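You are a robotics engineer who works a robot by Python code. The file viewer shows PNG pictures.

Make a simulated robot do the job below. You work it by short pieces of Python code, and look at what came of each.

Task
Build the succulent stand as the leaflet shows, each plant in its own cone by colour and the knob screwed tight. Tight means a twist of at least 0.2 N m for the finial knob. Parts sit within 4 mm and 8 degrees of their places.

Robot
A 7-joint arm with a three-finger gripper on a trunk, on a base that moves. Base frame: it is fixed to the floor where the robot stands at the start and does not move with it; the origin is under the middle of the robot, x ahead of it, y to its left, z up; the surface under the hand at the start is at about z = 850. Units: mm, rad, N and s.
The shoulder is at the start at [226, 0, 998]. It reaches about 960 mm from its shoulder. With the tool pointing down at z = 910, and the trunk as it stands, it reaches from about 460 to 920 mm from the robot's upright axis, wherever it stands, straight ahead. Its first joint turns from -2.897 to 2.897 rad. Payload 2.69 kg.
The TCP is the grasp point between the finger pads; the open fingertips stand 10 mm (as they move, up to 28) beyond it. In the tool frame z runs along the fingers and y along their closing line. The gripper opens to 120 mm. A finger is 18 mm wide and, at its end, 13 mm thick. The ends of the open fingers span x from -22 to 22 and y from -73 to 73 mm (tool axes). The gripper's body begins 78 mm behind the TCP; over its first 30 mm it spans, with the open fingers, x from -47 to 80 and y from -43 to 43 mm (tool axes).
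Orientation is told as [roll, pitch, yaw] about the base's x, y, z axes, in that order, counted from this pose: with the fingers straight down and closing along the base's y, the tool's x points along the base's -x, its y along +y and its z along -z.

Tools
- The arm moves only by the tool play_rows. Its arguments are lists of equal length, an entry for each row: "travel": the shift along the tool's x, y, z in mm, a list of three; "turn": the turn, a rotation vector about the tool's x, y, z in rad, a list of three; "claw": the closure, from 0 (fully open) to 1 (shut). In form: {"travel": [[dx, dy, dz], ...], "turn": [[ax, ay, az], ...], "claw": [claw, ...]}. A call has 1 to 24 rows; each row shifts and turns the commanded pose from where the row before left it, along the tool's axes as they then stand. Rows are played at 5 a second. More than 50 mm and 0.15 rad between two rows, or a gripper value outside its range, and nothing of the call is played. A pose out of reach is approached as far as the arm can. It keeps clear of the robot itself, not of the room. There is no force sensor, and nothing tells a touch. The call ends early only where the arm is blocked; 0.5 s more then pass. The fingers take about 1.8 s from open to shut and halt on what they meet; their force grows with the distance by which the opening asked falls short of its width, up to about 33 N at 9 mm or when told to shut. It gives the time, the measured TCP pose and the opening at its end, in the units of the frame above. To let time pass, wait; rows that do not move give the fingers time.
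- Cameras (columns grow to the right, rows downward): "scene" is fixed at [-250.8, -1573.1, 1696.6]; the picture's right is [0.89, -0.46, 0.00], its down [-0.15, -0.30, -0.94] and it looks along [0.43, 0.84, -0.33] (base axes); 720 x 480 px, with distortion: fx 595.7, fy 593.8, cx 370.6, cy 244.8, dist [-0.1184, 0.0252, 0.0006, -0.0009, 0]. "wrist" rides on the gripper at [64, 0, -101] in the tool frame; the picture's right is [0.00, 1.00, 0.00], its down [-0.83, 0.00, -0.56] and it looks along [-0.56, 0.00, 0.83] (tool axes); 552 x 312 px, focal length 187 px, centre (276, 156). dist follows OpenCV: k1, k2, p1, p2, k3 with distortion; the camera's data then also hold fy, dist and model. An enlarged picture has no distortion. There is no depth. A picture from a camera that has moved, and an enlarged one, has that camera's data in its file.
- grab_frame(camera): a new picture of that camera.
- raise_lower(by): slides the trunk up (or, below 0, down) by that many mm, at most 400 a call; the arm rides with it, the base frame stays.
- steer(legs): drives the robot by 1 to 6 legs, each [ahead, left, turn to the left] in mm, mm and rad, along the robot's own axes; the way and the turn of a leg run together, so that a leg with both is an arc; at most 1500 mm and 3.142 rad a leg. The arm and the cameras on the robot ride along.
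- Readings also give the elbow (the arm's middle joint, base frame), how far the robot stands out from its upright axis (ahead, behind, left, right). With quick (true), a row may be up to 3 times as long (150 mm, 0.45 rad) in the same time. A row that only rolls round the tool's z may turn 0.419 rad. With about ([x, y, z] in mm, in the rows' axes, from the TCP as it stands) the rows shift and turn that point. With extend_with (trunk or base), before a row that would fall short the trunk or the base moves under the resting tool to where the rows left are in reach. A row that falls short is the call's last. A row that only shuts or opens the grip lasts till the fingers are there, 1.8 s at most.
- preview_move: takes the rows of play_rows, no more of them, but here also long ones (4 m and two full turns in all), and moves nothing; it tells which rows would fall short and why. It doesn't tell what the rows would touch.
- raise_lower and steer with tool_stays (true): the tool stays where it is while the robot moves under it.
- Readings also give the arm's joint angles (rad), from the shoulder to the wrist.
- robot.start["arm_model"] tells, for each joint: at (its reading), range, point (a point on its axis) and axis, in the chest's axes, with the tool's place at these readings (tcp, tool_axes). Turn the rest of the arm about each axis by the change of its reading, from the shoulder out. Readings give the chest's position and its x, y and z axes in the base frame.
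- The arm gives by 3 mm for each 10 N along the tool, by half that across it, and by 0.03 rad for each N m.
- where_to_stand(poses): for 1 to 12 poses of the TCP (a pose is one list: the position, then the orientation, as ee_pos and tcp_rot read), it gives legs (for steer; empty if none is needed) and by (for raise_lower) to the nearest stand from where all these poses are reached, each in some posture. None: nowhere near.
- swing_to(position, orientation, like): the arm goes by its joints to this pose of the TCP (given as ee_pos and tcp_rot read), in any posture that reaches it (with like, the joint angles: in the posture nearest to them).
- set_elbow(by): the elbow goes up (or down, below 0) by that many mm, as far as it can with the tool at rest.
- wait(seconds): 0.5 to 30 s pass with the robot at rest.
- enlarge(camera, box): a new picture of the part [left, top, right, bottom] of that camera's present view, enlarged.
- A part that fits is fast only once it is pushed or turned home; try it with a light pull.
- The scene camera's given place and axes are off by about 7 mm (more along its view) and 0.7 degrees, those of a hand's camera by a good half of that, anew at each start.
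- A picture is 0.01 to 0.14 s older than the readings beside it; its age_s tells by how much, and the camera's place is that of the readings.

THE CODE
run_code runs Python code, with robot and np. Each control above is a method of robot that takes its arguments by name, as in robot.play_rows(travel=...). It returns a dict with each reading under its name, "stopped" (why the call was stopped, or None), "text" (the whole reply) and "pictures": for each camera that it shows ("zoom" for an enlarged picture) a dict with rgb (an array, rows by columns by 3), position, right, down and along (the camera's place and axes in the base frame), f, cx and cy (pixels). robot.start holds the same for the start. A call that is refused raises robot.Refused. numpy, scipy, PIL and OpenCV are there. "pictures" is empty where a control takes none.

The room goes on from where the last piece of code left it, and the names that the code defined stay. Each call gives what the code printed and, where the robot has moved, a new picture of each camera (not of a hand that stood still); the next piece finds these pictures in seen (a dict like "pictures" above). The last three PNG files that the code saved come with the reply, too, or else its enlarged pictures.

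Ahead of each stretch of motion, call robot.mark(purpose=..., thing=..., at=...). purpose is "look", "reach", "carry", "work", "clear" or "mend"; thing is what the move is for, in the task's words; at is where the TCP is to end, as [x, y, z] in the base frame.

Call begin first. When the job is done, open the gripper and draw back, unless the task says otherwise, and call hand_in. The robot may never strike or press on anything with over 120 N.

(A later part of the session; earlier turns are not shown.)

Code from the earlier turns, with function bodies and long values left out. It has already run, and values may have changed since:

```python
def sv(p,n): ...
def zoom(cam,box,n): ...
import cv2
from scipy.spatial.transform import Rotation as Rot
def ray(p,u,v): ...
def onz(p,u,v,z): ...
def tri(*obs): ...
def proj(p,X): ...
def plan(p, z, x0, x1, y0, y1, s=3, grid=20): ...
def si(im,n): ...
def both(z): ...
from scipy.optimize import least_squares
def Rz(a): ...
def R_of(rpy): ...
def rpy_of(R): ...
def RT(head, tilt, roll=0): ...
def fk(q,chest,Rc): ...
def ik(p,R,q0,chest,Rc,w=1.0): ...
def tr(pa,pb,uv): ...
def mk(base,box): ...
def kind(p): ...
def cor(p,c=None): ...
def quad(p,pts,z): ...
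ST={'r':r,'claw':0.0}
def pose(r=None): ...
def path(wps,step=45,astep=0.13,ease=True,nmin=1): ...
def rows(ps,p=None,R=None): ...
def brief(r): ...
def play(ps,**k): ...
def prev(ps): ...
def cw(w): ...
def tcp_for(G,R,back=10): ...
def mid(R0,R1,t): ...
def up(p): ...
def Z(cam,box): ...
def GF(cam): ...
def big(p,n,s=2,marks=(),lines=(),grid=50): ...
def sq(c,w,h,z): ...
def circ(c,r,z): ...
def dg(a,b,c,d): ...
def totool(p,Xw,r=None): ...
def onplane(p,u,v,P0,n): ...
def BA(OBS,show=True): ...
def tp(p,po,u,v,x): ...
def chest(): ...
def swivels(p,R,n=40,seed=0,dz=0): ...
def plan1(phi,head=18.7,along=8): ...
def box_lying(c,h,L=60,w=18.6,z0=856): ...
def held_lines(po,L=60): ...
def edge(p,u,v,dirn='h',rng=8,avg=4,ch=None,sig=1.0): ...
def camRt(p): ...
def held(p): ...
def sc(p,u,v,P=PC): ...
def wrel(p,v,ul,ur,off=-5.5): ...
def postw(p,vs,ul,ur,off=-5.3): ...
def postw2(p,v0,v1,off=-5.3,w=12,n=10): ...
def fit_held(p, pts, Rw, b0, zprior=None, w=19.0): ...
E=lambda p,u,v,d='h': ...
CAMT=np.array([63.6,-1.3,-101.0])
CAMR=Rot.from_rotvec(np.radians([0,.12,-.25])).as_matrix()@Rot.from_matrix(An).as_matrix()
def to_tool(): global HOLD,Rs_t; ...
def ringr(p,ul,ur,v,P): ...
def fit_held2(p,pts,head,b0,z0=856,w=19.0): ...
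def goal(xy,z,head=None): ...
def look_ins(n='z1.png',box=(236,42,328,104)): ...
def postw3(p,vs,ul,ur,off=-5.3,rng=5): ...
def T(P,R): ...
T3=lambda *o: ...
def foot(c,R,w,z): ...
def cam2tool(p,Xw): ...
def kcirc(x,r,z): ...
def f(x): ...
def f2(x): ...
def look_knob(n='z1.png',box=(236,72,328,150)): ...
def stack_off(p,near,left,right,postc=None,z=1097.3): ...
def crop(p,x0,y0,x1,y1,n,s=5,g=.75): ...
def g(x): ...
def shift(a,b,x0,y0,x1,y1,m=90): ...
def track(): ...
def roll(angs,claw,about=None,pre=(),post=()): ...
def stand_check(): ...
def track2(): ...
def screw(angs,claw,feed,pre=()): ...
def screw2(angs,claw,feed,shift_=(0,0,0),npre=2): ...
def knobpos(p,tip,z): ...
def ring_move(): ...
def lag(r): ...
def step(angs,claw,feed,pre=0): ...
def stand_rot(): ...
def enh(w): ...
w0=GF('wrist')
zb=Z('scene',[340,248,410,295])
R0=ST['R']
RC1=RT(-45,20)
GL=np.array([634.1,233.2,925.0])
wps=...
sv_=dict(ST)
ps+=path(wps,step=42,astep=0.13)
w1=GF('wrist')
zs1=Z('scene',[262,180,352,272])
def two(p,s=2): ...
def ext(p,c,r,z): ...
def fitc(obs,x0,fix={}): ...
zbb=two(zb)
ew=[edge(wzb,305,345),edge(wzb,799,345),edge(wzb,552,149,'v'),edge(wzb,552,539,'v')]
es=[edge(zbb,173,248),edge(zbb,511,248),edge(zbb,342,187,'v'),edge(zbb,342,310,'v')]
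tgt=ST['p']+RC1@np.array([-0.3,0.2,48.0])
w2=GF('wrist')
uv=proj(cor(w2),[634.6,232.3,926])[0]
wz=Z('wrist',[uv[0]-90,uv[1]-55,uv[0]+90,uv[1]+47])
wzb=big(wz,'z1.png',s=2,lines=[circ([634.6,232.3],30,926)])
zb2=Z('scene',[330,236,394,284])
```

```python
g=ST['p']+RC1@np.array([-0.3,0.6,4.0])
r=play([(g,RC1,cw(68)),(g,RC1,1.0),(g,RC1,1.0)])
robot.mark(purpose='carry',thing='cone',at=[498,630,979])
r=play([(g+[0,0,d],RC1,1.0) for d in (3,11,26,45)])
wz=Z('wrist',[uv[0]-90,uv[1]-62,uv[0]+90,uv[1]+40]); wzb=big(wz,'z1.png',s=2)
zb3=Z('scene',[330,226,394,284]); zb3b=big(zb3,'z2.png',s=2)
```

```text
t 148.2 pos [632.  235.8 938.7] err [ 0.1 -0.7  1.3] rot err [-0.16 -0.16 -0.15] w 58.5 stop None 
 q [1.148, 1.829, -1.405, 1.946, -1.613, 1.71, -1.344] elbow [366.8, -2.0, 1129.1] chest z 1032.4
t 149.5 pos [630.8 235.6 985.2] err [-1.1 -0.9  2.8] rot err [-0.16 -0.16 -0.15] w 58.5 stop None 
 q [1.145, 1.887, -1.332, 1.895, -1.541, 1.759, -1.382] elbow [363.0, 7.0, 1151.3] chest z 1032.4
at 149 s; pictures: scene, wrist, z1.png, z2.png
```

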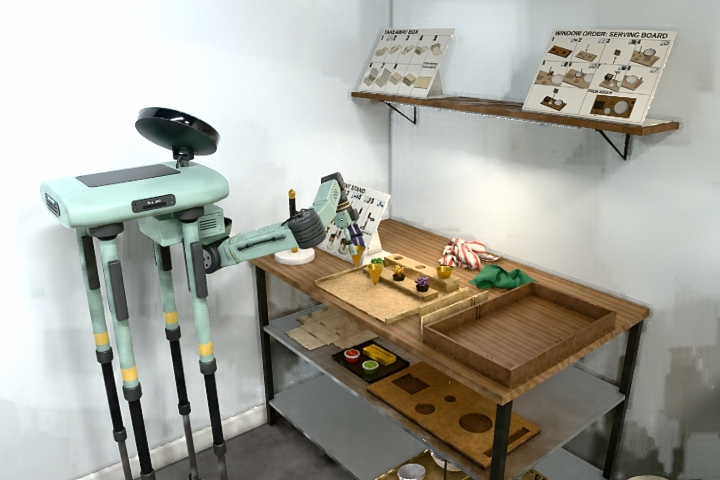

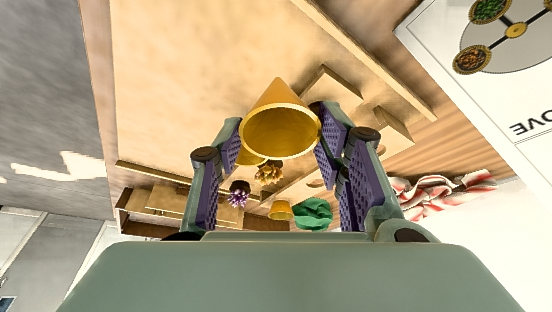

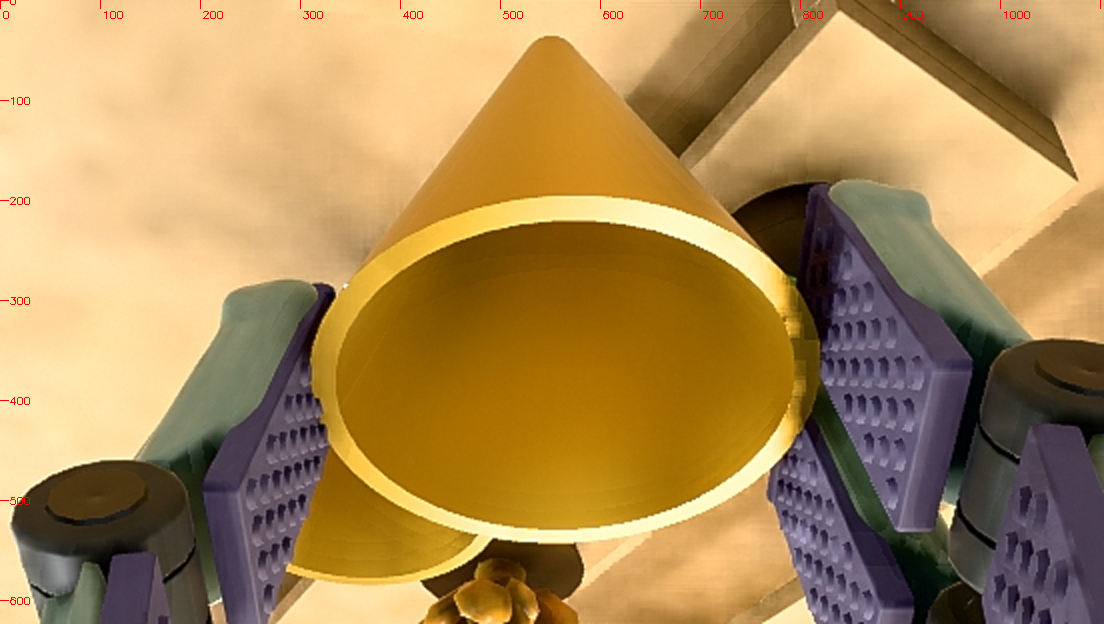

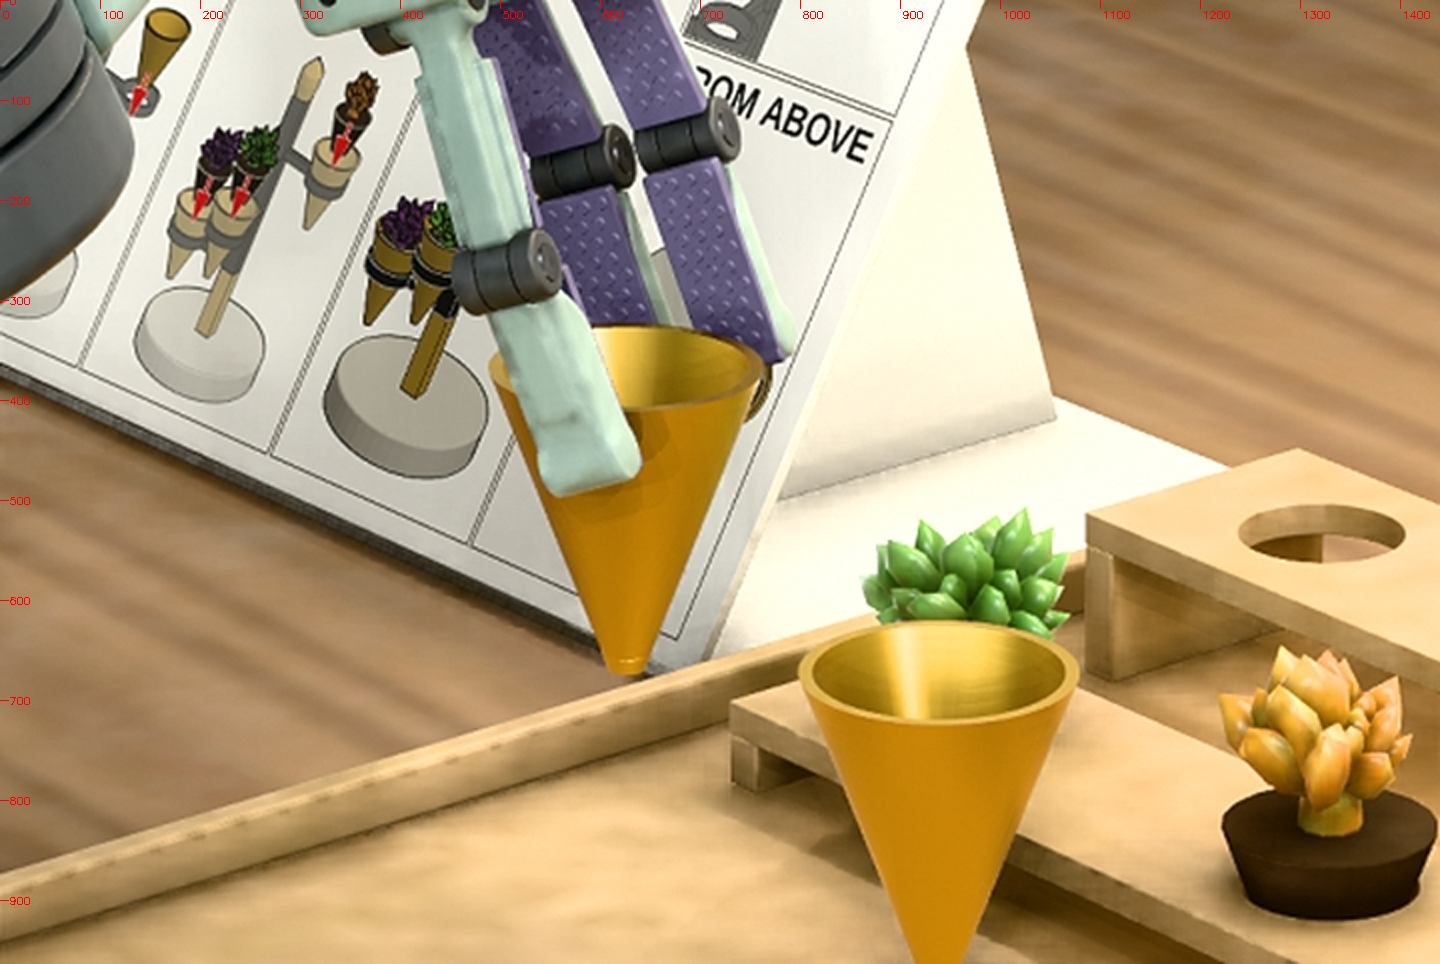

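```python
ew=[edge(wzb,311,368),edge(wzb,820,368),edge(wzb,572,195,'v'),edge(wzb,560,542,'v')]
x,e=fitc([(wzb,ew)],[634,233,970,30],{3:30}); CT1=cam2tool(wzb,x[:3]); print(ew,x,e,CT1)
print('tip pred',proj(cor(wzb),x[:3]-[0,0,70]), 'scene',proj(cor(zb3b),[x[:3],x[:3]-[0,0,70]]))
w0b=two(w0)
print(fitc([(w0b,[424,496,np.nan,178])],[503,626,942,26.1],{2:942.5,3:26.1}))
R1=np.array([502.,627.]); 
wps=[((590,270,1040),RC1,1),((470,400,1103),RC1,1),((418,520,1113),RC1,1),((426,598,1104),RC1,1),((468,630,1076),RC1,1),(tcp_for([R1[0],R1[1],1032],RC1,15),RC1,1)]
ps=path(wps,step=38); prev(ps)
```

```text
[311.8, 821.9, 195.9, 543.7] [636.37 234.24 971.4   30.  ] [-0.09  0.09  0.11 -0.16] [ 0.156  0.481 13.952]
tip pred [[563.836  58.914]] scene [[631.467 364.586]
 [634.548 664.893]]
(array([500.62, 624.11, 942.5 ,  26.1 ]), array([ 0.38, -0.39,  0.  , -0.04]))
18 would fall short: row 11, 12 (row 11: joint 2, 6 at its end (1 is at the shoulder); short by 36.0 mm and 0.0 rad; another posture of the arm reaches the last pose; with extend_with the robot looks for a place from which the rows are in reach)
at 149 s; pictures: scene, wrist
```

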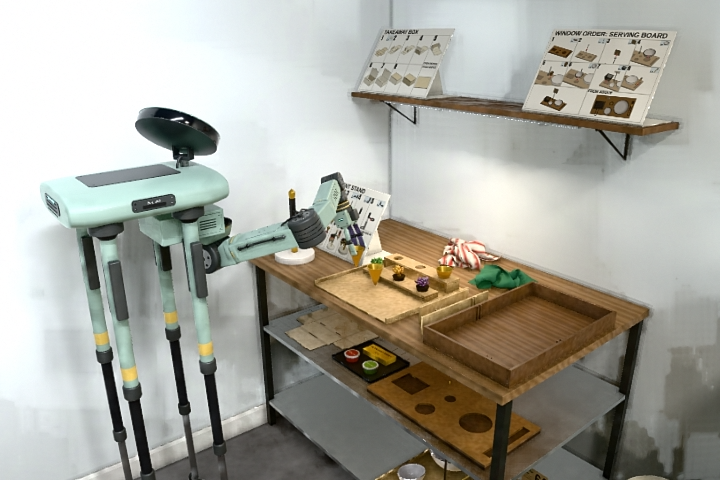

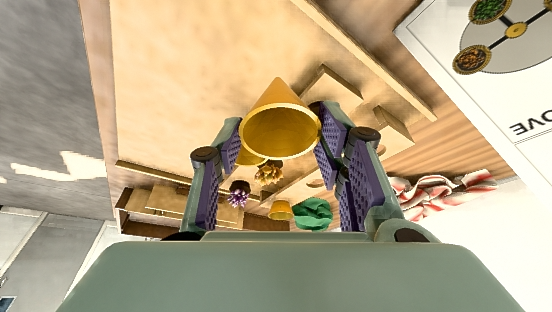

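```python
def tryp(wps,step=38):
    ps=path(wps,step=step); prev(ps); return ps
for hs in [(-40,-20,-10,-22,-35,-40),(-40,-25,-20,-28,-38,-42),(-38,-10,5,-12,-30,-35)]:
    Rs=[RT(h,20) for h in hs]
    P=[(590,270,1040),(478,400,1096),(426,520,1106),(432,598,1098),(470,628,1072),tcp_for([501.5,625.5,1032],Rs[-1],14)]
    print(hs); ps=tryp([(p,R,1) for p,R in zip(P,Rs)])
```

```text
(-40, -20, -10, -22, -35, -40)
17 every row is in reach
(-40, -25, -20, -28, -38, -42)
17 every row is in reach
(-38, -10, 5, -12, -30, -35)
19 every row is in reach
at 149 s; pictures: scene, wrist
```

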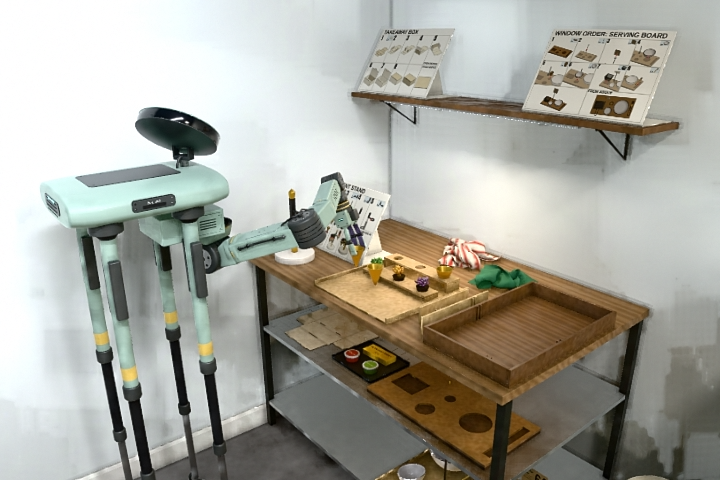

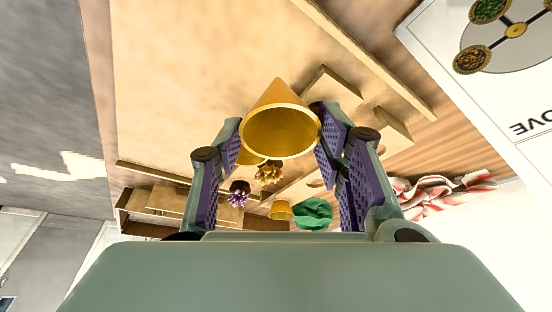

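```python
hs=(-40,-25,-20,-28,-38,-42); Rs=[RT(h,20) for h in hs]
P=[(590,270,1040),(478,400,1096),(426,520,1106),(432,598,1098),(470,628,1072),tcp_for([501.5,625.5,1032],Rs[-1],14)]
robot.mark(purpose='carry',thing='cone',at=[498,629,976])
r=play(path([(p,R,1) for p,R in zip(P,Rs)],step=38))
wz=Z('wrist',[190,40,370,165]); wzb=big(wz,'z1.png',s=2,lines=[circ([501.5,625.5],26.1,942.5)])
zs2=Z('scene',[262,195,330,250]); zs2b=big(zs2,'z2.png',s=2,lines=[circ([501.5,625.5],26.1,942.5)])
```

```text
t 153.2 pos [ 497.6  625.8 1047.1] err [-0.3 -2.9  1.9] rot err [1.17 0.42 1.07] w 58.5 stop None 
 q [0.136, 2.087, -1.475, 1.525, -1.306, 1.904, -0.824] elbow [436.2, 316.4, 1213.9] chest z 1032.9
at 153 s; pictures: scene, wrist, z1.png, z2.png
```

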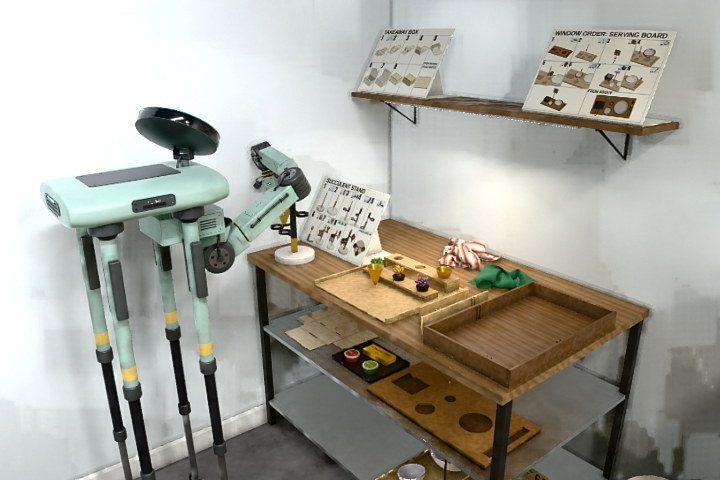

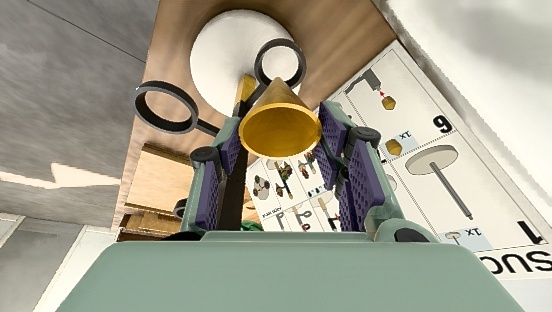

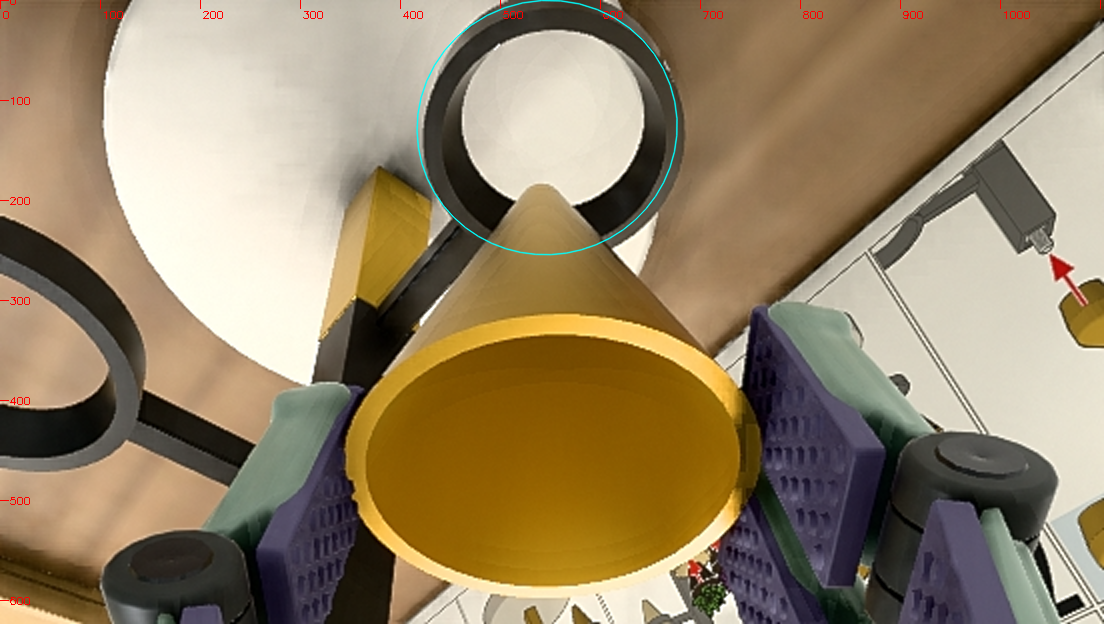

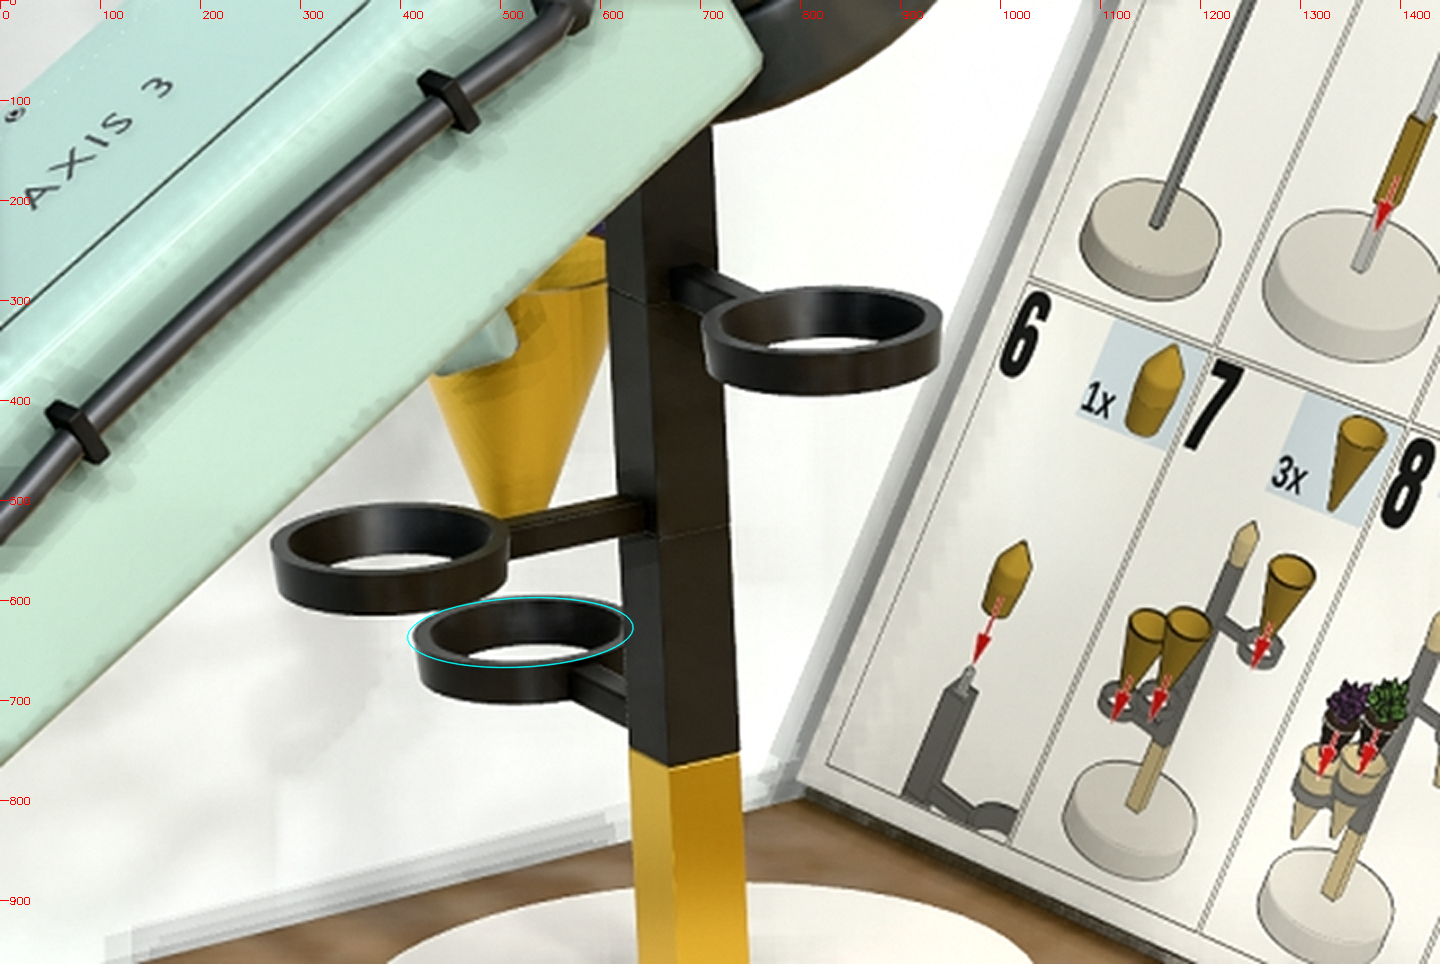

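```python
rr=robot.enlarge(camera='wrist',box=[190,28,370,165]); wz=rr['pictures']['zoom']; print(rr['text'][:700])
wzb=big(wz,'z1.png',s=2)
zs3=Z('scene',[235,130,345,225]); big(zs3,'z2.png',s=2)
```

```text
2.28 times; it has an f, cx and cy of its own
at 153 s; pictures: z1.png, z2.png
```

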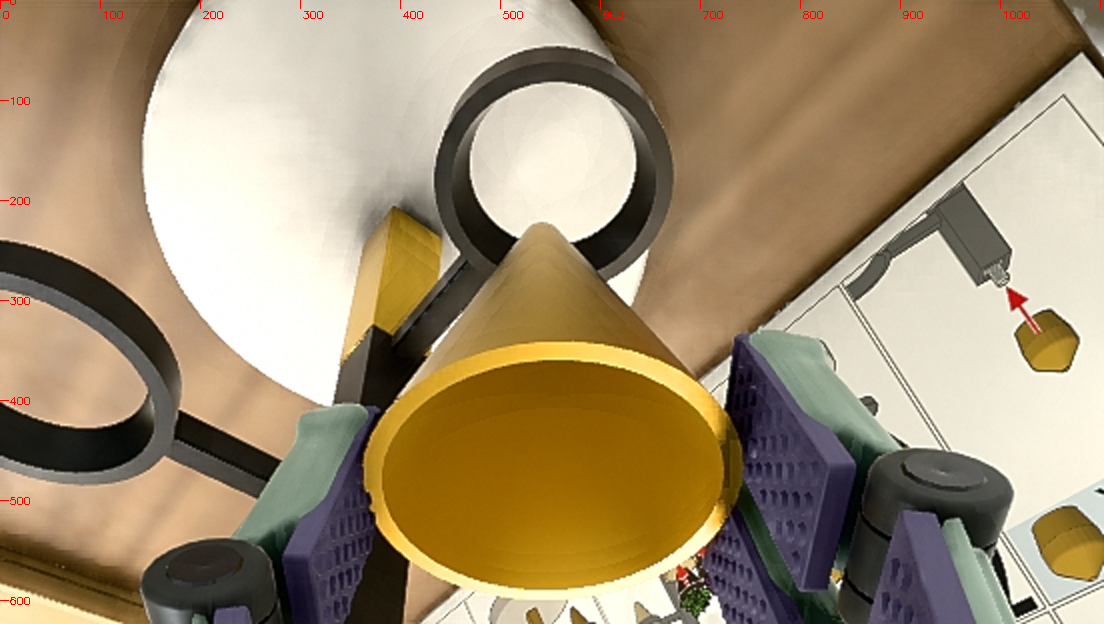

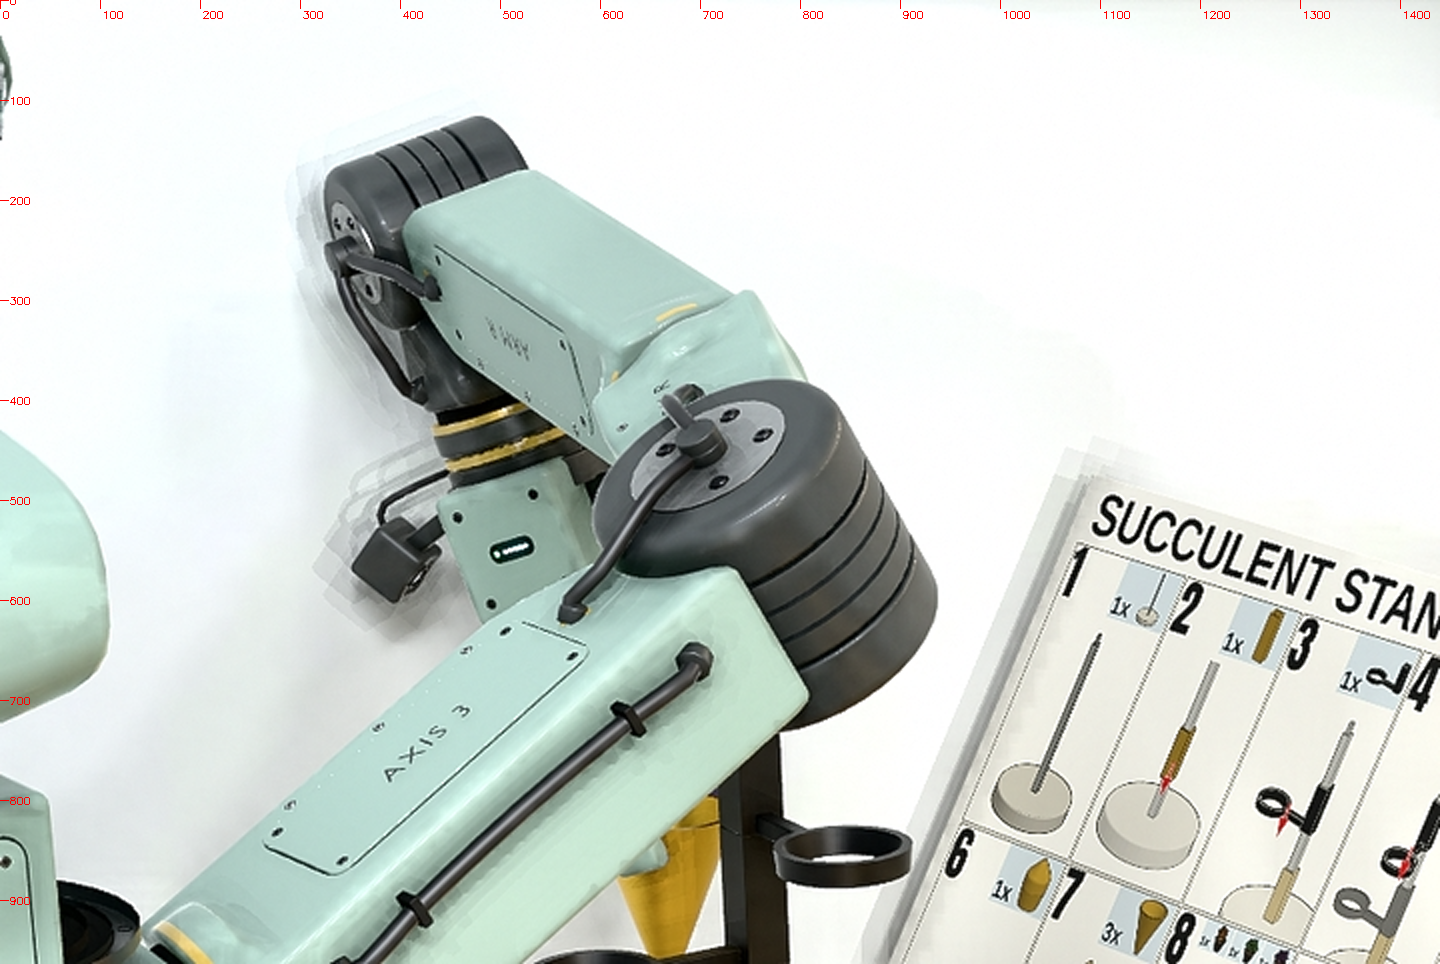

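```python
def toolpose(p):
    A=np.stack([p['right'],p['down'],p['along']],1); u,_,vt=np.linalg.svd(A); A=u@vt
    R=A@CAMR.T; return np.array(p['position'])-R@CAMT,R
a,Rm=toolpose(wz); print(a.round(1),(a-ST['p']).round(1),np.degrees(Rot.from_matrix(Rm@ST['R'].T).as_rotvec()).round(2))
ch,Rc=chest(); p_,R_,pts=fk(np.array(ST['r']['joint angles']),ch,Rc); print(p_.round(),[x.round() for x in pts])
zf=Z('scene',[130,380,280,480]); zfb=big(zf,'z1.png',s=2)
print([onz(cor(w0b),u,v,850).round() for u,v in [(372,5),(392,235)]])
```

```text
[ 499.6  626.4 1046.3] [ 1.6 -2.3  1.2] [1.1  0.37 1.24]
[ 497.  625. 1046.] [array([ 130.,  256., 1133.]), array([ 130.,  256., 1033.]), array([ 224.,  264., 1086.]), array([ 438.,  316., 1213.]), array([ 459.,  431., 1243.]), array([ 438.,  673., 1269.]), array([ 455.,  659., 1203.])]
[array([552., 729., 850.]), array([355., 686., 850.])]
at 153 s; pictures: z1.png
```

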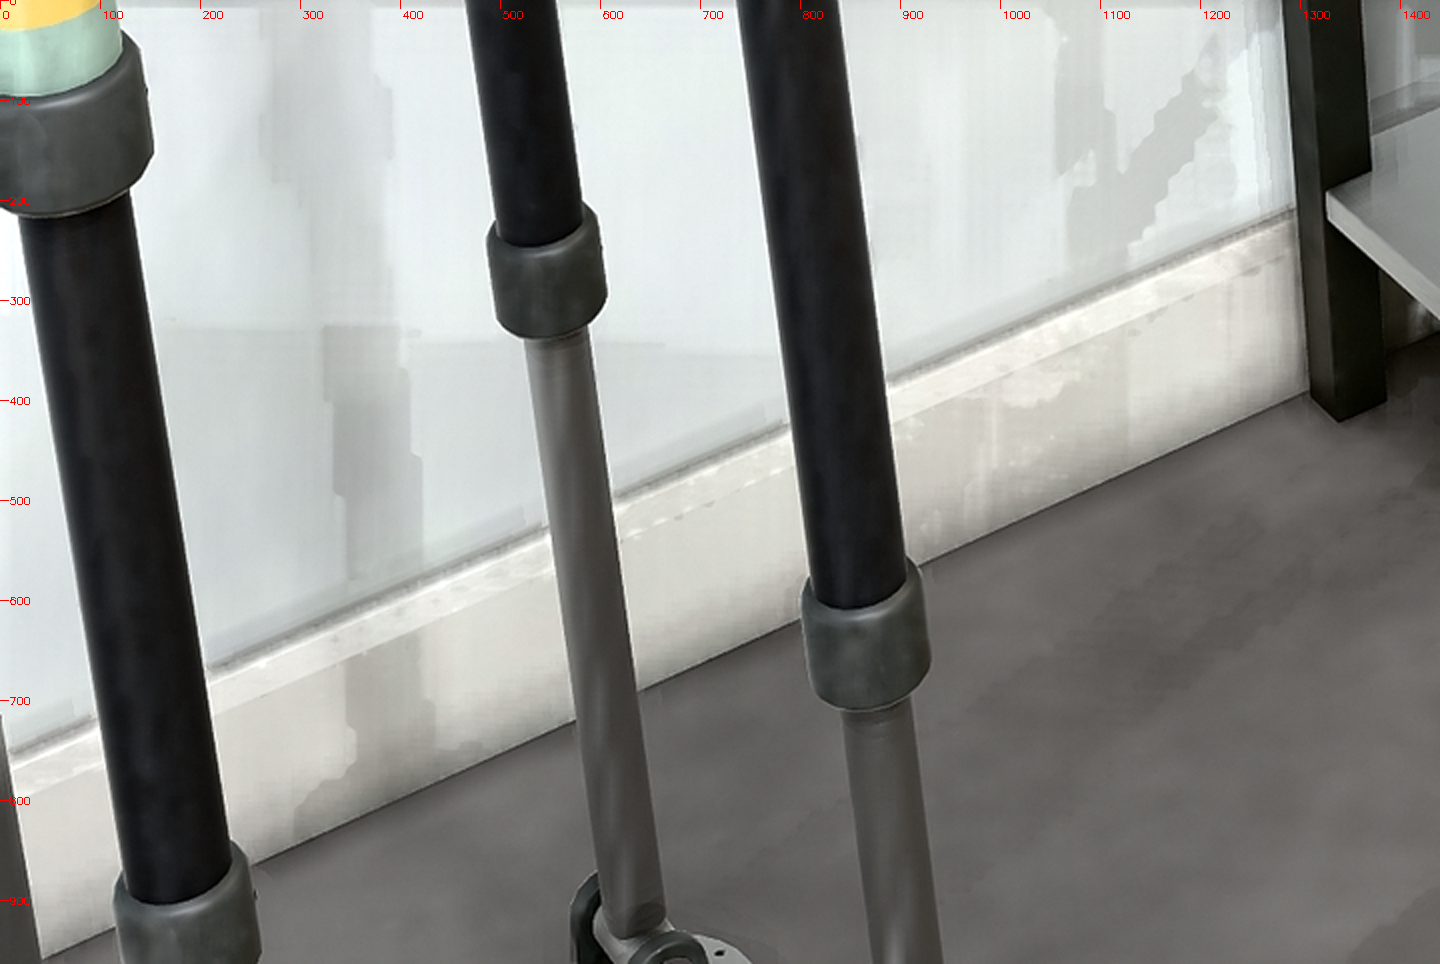

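```python
W=[onz(cor(zfb),u,v,0) for u,v in [(45,958),(260,862),(640,690),(925,565),(1305,392)]]
print([w.round() for w in W], onz(cor(zfb),1341,421,0).round())
d=W[-1]-W[0]; d/=np.linalg.norm(d); nW=np.array([-d[1],d[0],0]); print(np.degrees(np.arctan2(d[1],d[0])), [round(w@nW) for w in W])
a,Rm=pose()
for nm,P_ in [('wrist',pts[5]),('camcorner+',a+Rm@[93,18,-117]),('camcorner low',a+Rm@[76,18,-93]),('body',a+Rm@[47,43,-150]),('table edge',np.array([552,729,850.])),('table edge',np.array([355,686,850.])),('post',np.array([515,556,0.]))]:
    print(nm,P_.round(),round(P_@nW,1))
```

```text
[array([-237.,  561.,    0.]), array([-143.,  580.,    0.]), array([ 34., 618.,   0.]), array([177., 646.,   0.]), array([386., 692.,   0.])] [394. 660.   0.]
11.856221110337753 [598, 597, 598, 596, 598]
wrist [ 438.  673. 1269.] 569.0
camcorner+ [ 414.  721. 1128.] 620.9
camcorner low [ 432.  706. 1111.] 602.0
body [ 455.  718. 1174.] 609.5
table edge [552. 729. 850.] 600.0
table edge [355. 686. 850.] 598.4
post [515. 556.   0.] 438.3
at 153 s; pictures: none, as the robot has not moved
```

```python
WALL=617
RB=RT(-24,20)
tgt=np.array([502.0,626.5,1026])-RB@CT1
robot.mark(purpose='mend',thing='cone',at=[float(x) for x in tgt])
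ps=path([(tgt,RB,1)],step=20,astep=0.09); print(len(ps))
r=play(ps)
wz=Z('wrist',[190,28,370,165]); wzb=big(wz,'z1.png',s=2,lines=[circ([502,626.5],26.1,942.5)])
zs2=Z('scene',[262,195,330,250]); zs2b=big(zs2,'z2.png',s=2,lines=[circ([502,626.5],26.1,942.5)])
```

```text
6
t 154.7 pos [ 497.2  626.6 1041.3] err [-0.4 -1.3  2.1] rot err [0.24 0.15 0.17] w 58.5 stop None 
 q [0.188, 2.07, -1.428, 1.62, -1.367, 1.848, -1.07] elbow [441.7, 301.3, 1211.3] chest z 1033.0
at 155 s; pictures: scene, wrist, z1.png, z2.png
```

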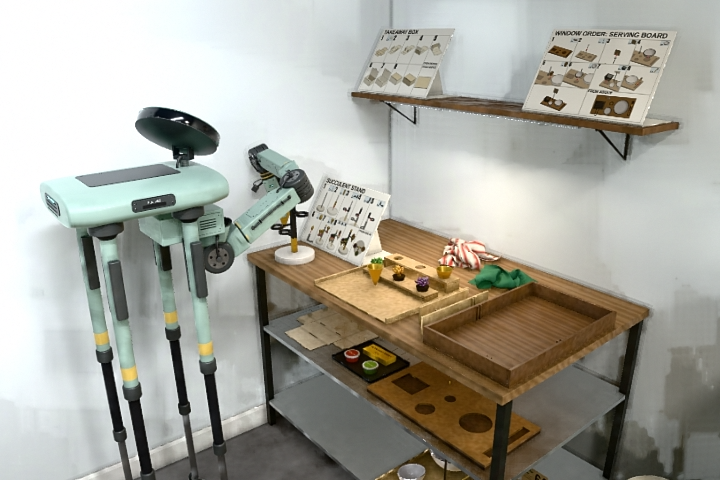

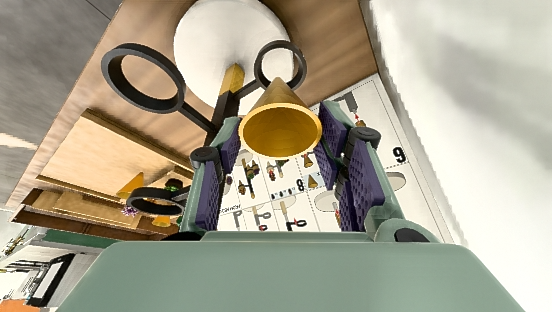

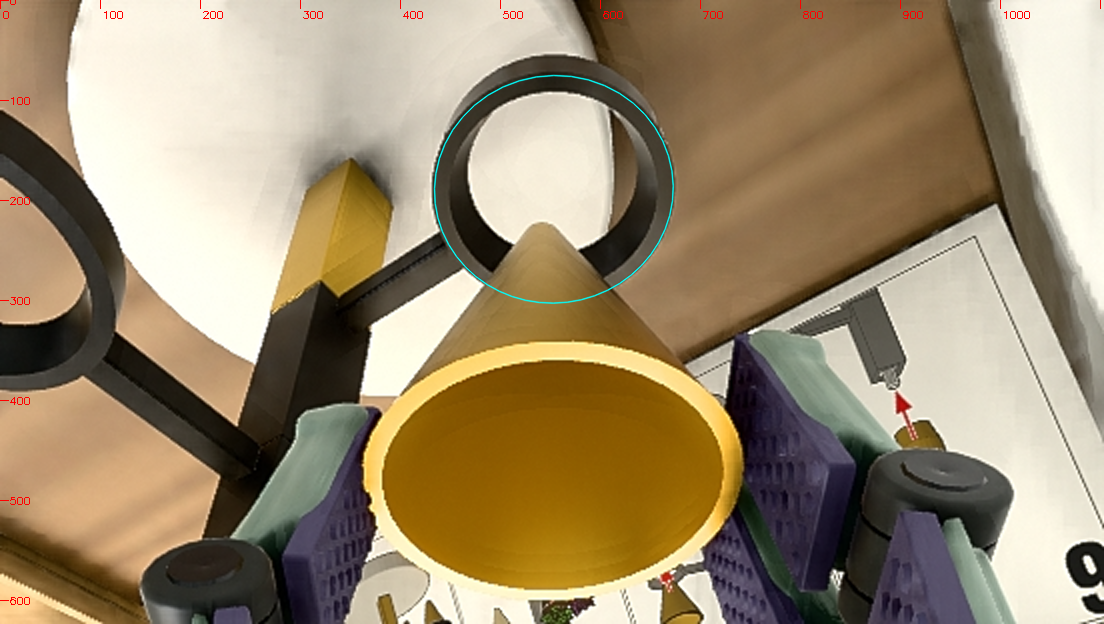

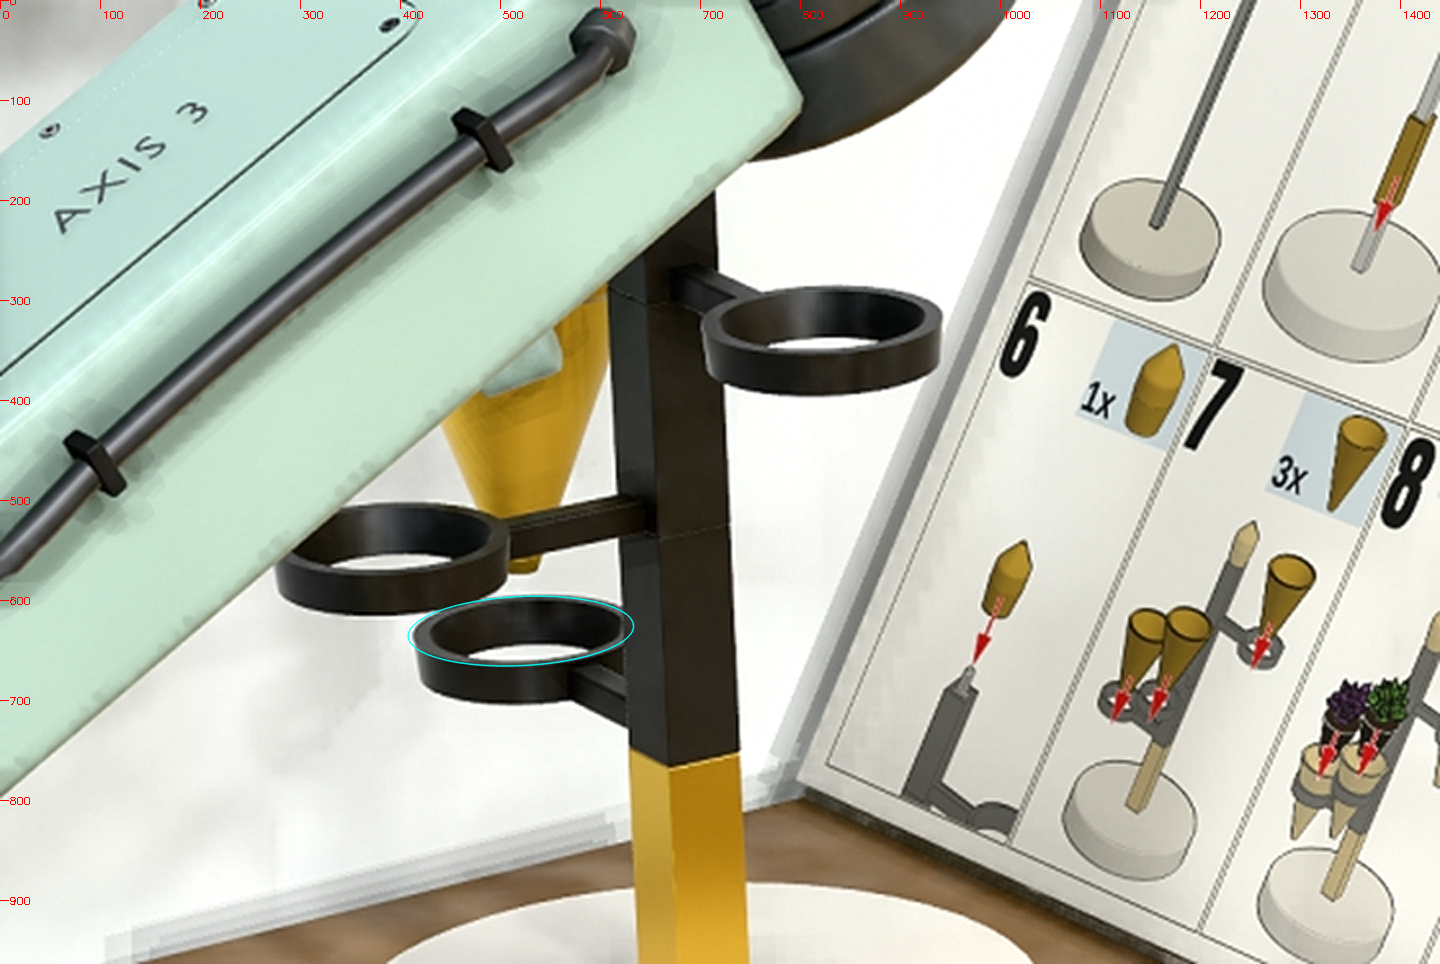

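```python
def ringfit(p,l,r_,t,z,vm,um,x0):
    # outer silhouette: left/right from top or bottom circle, top edge from the bottom circle
    e=[edge(p,l,vm,rng=5),edge(p,r_,vm,rng=5),edge(p,um,t,'v',rng=5)]
    def f(v):
        a=ext(p,v[:2],26.1,v[2]); b=ext(p,v[:2],26.1,v[2]-10)
        return [min(a[0],b[0])-e[0],max(a[1],b[1])-e[1],b[2]-e[2],0.5*(v[2]-z)]
    s=least_squares(f,[x0[0],x0[1],z]); return s.x.round(2),np.round(s.fun,2),e
print(ringfit(wzb,434,674,55,942.5,186,557,(502,626.5)))
ew=[edge(wzb,364,465),edge(wzb,742,465),edge(wzb,556,341,'v'),edge(wzb,550,599,'v')]
x,e=fitc([(wzb,ew)],[502,626,1026,30],{3:30}); print('cone',x,e,cam2tool(wzb,x[:3]))
print('tip pred',ext(wzb,x[:2],4,x[2]-70), 'seen top',edge(wzb,542,222,'v',avg=2))
print('scene tip pred',proj(cor(zs2b),x[:3]-[0,0,70]))
```

```text
(array([501.75, 626.12, 943.53]), array([ 0.22, -0.21, -0.04,  0.51]), [431.8, 671.9, 54.5])
cone [ 501.3   626.2  1028.72   30.  ] [ 0.04 -0.04 -0.05  0.07] [ 0.063  0.423 14.093]
tip pred [532.093 570.495 224.674 259.59 ] seen top 222.1
scene tip pred [[515.153 565.37 ]]
at 155 s; pictures: none, as the robot has not moved
```

```python
tgt=ST['p']+[0.7,0.5,-66]
robot.mark(purpose='carry',thing='cone',at=[float(x) for x in tgt])
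p0=ST['p'].copy()
r=play([(p0+(tgt-p0)*s,RB,1.0) for s in (.18,.45,.70,.87,.96,1.0)])
wz=Z('wrist',[190,28,370,165]); wzb=big(wz,'z1.png',s=2,lines=[circ([501.75,626.1],26.1,943)])
zs2=Z('scene',[268,212,316,252]); zs2b=big(zs2,'z2.png',s=2)
```

```text
t 156.2 pos [497.7 626.5 976.7] err [-0.6 -1.9  3.5] rot err [ 0.19  0.17 -0.08] w 58.5 stop None 
 q [0.195, 1.993, -1.504, 1.716, -1.435, 1.761, -1.002] elbow [457.3, 298.1, 1182.4] chest z 1033.0
at 156 s; pictures: scene, wrist, z1.png, z2.png
```

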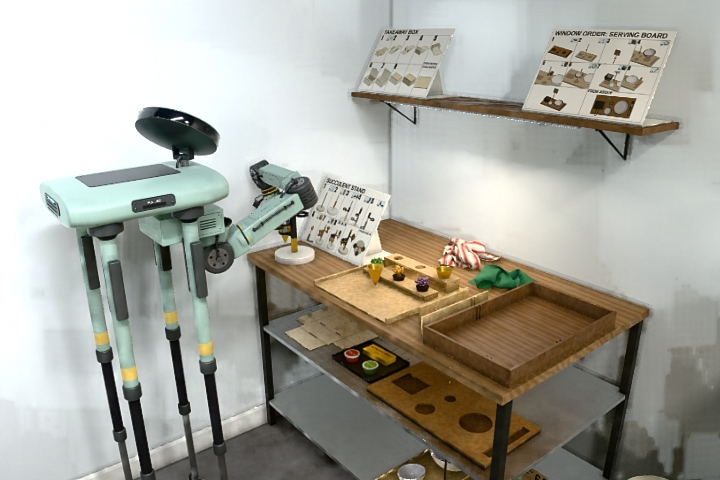

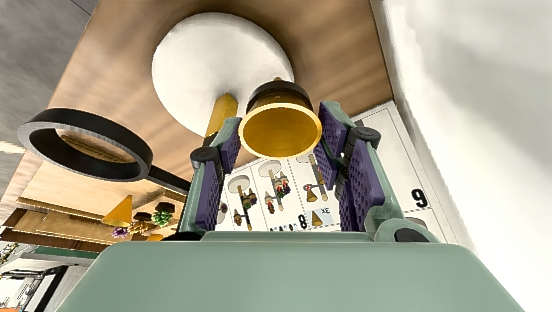

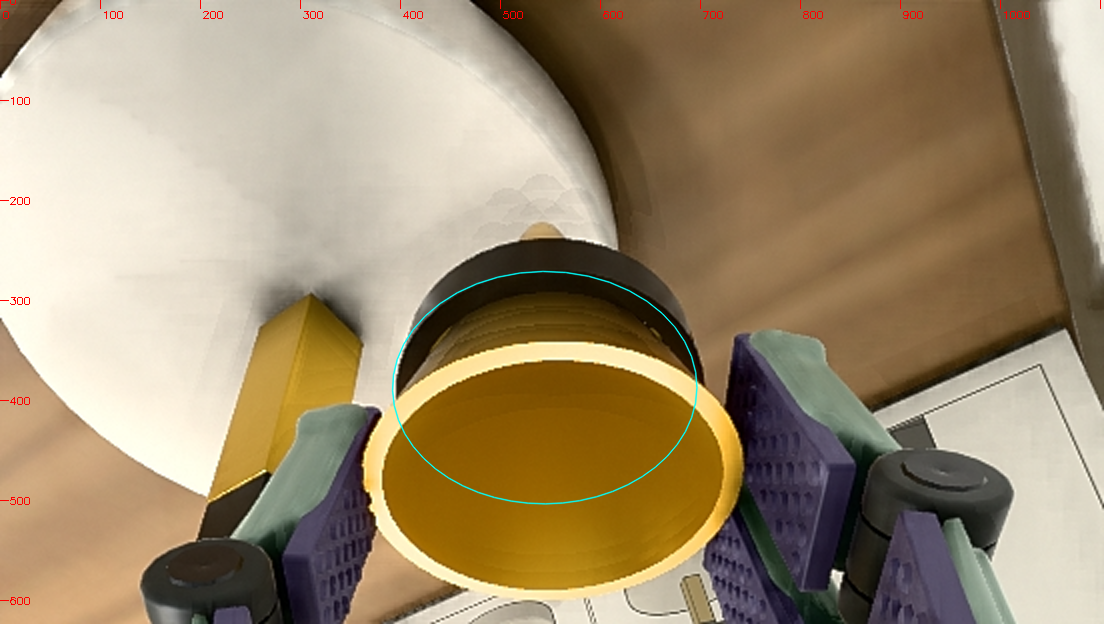

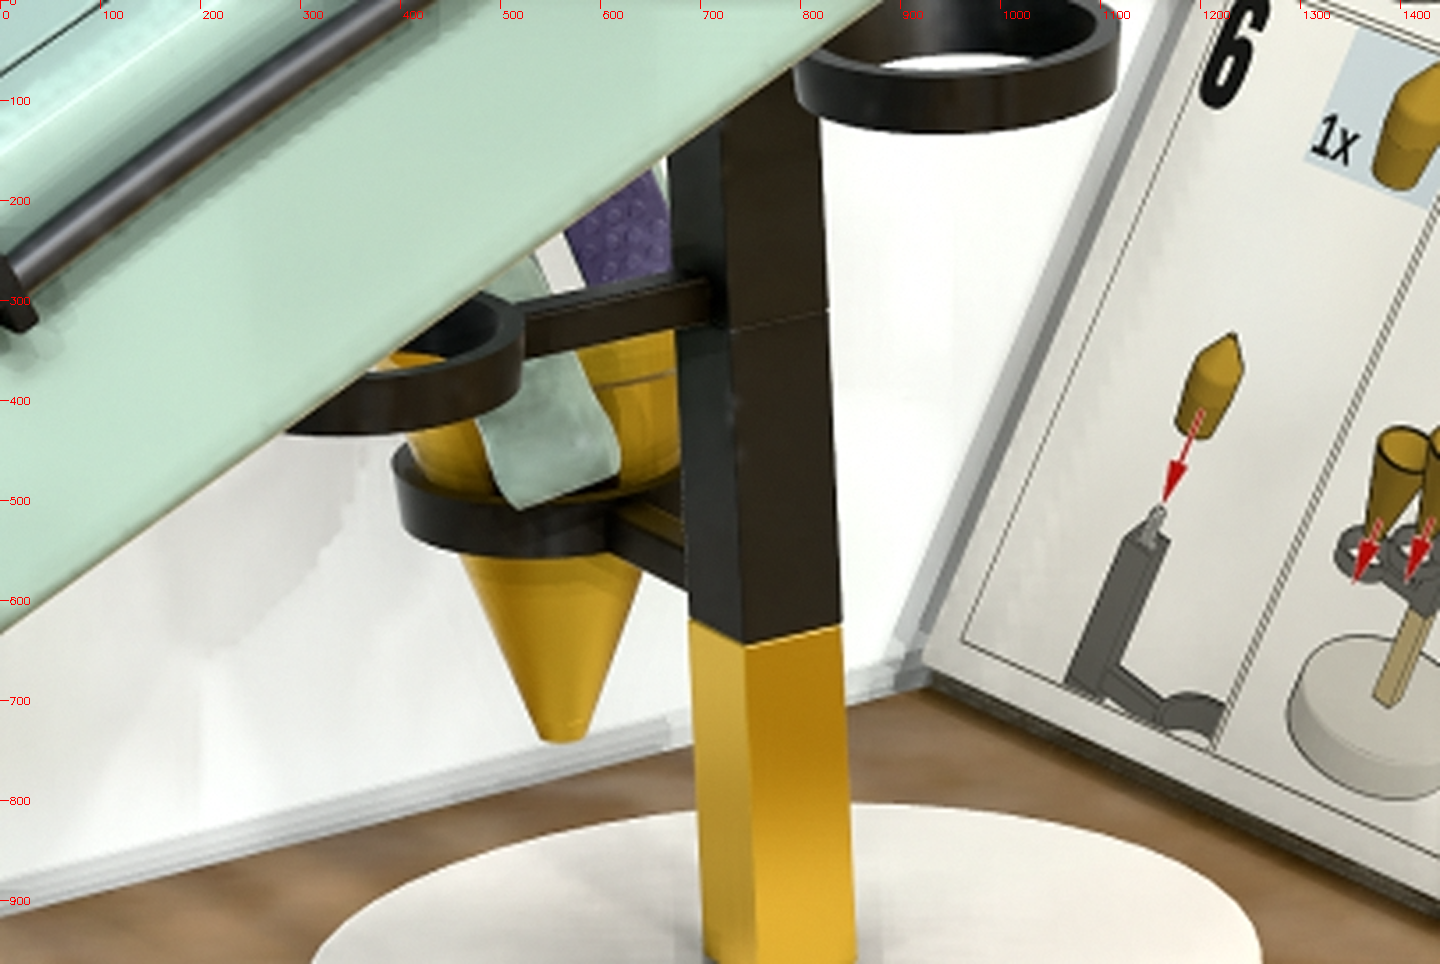

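```python
def clear_wall(ps):
    pts_=np.array([[93,18,-117],[93,-18,-117],[76,18,-93],[76,-18,-93],[47,43,-150],[-47,43,-150],[22,60,-22],[-22,60,-22]])
    return round(WALL-max(((p+pts_@R.T)@nW).max() for p,R,c in ps),1)
def seq(first,wps,**k):
    sv_=dict(ST); ST['p'],ST['R'],ST['claw']=first[-1]; ps=path(wps,**k); ST.update(sv_); return ps
x,e=fitc([(zbb,[edge(zbb,549,378),edge(zbb,897,378),edge(zbb,723,314,'v'),edge(zbb,723,443,'v')])],[664,145,926,30],{2:926}); print(x,e)
GM=np.array([664.3,143.8,926.]); RC2=RT(5,20); c70=cw(71)
first=[(ST['p'].copy(),RB,c70)]
wps=[((489,629,1012),RB,c70),((463,621,1050),RT(-20,20),c70),((431,585,1070),RT(-12,20),c70),((425,505,1080),RT(-5,20),c70),((480,370,1070),RT(0,20),c70),((600,200,1022),RC2,c70),(tcp_for(GM,RC2,14+48),RC2,c70)]
ps=seq(first,wps,step=44); print(len(ps),clear_wall(ps)); t=robot.preview_move(**rows(first+ps))['text']; print(t)
if 'every row' in t:
    robot.mark(purpose='clear',thing='cone',at=[463,621,1050])
    r=play(first)
    robot.mark(purpose='reach',thing='cone',at=[float(v) for v in tcp_for(GM,RC2,14)])
    r=play(ps)
    wz=Z('wrist',[205,60,355,150]); wzb=big(wz,'z1.png',s=2,lines=[circ(GM,30,926)])
    zs2=Z('scene',[262,180,330,270]); zs2b=big(zs2,'z2.png',s=2)
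```

```text
[664.49 144.79 926.    29.83] [-0.04  0.04  0.1  -0.1 ]
17 12.2
every row is in reach
t 157.0 pos [498.8 626.7 975. ] err [ 0.5 -1.7  1.8] rot err [ 0.19  0.17 -0.08] w 71.3 stop None 
 q [0.197, 1.991, -1.506, 1.716, -1.436, 1.761, -1.002] elbow [459.2, 295.4, 1184.7] chest z 1033.0
t 160.9 pos [643.5 139.4 985.2] err [ 0.3 -2.6  0.9] rot err [0.1  0.13 0.08] w 71.3 stop None 
 q [1.426, 1.67, -1.187, 1.874, -1.55, 1.616, -2.548] elbow [288.3, -65.6, 1082.6] chest z 1032.7
at 161 s; pictures: scene, wrist, z1.png, z2.png
```

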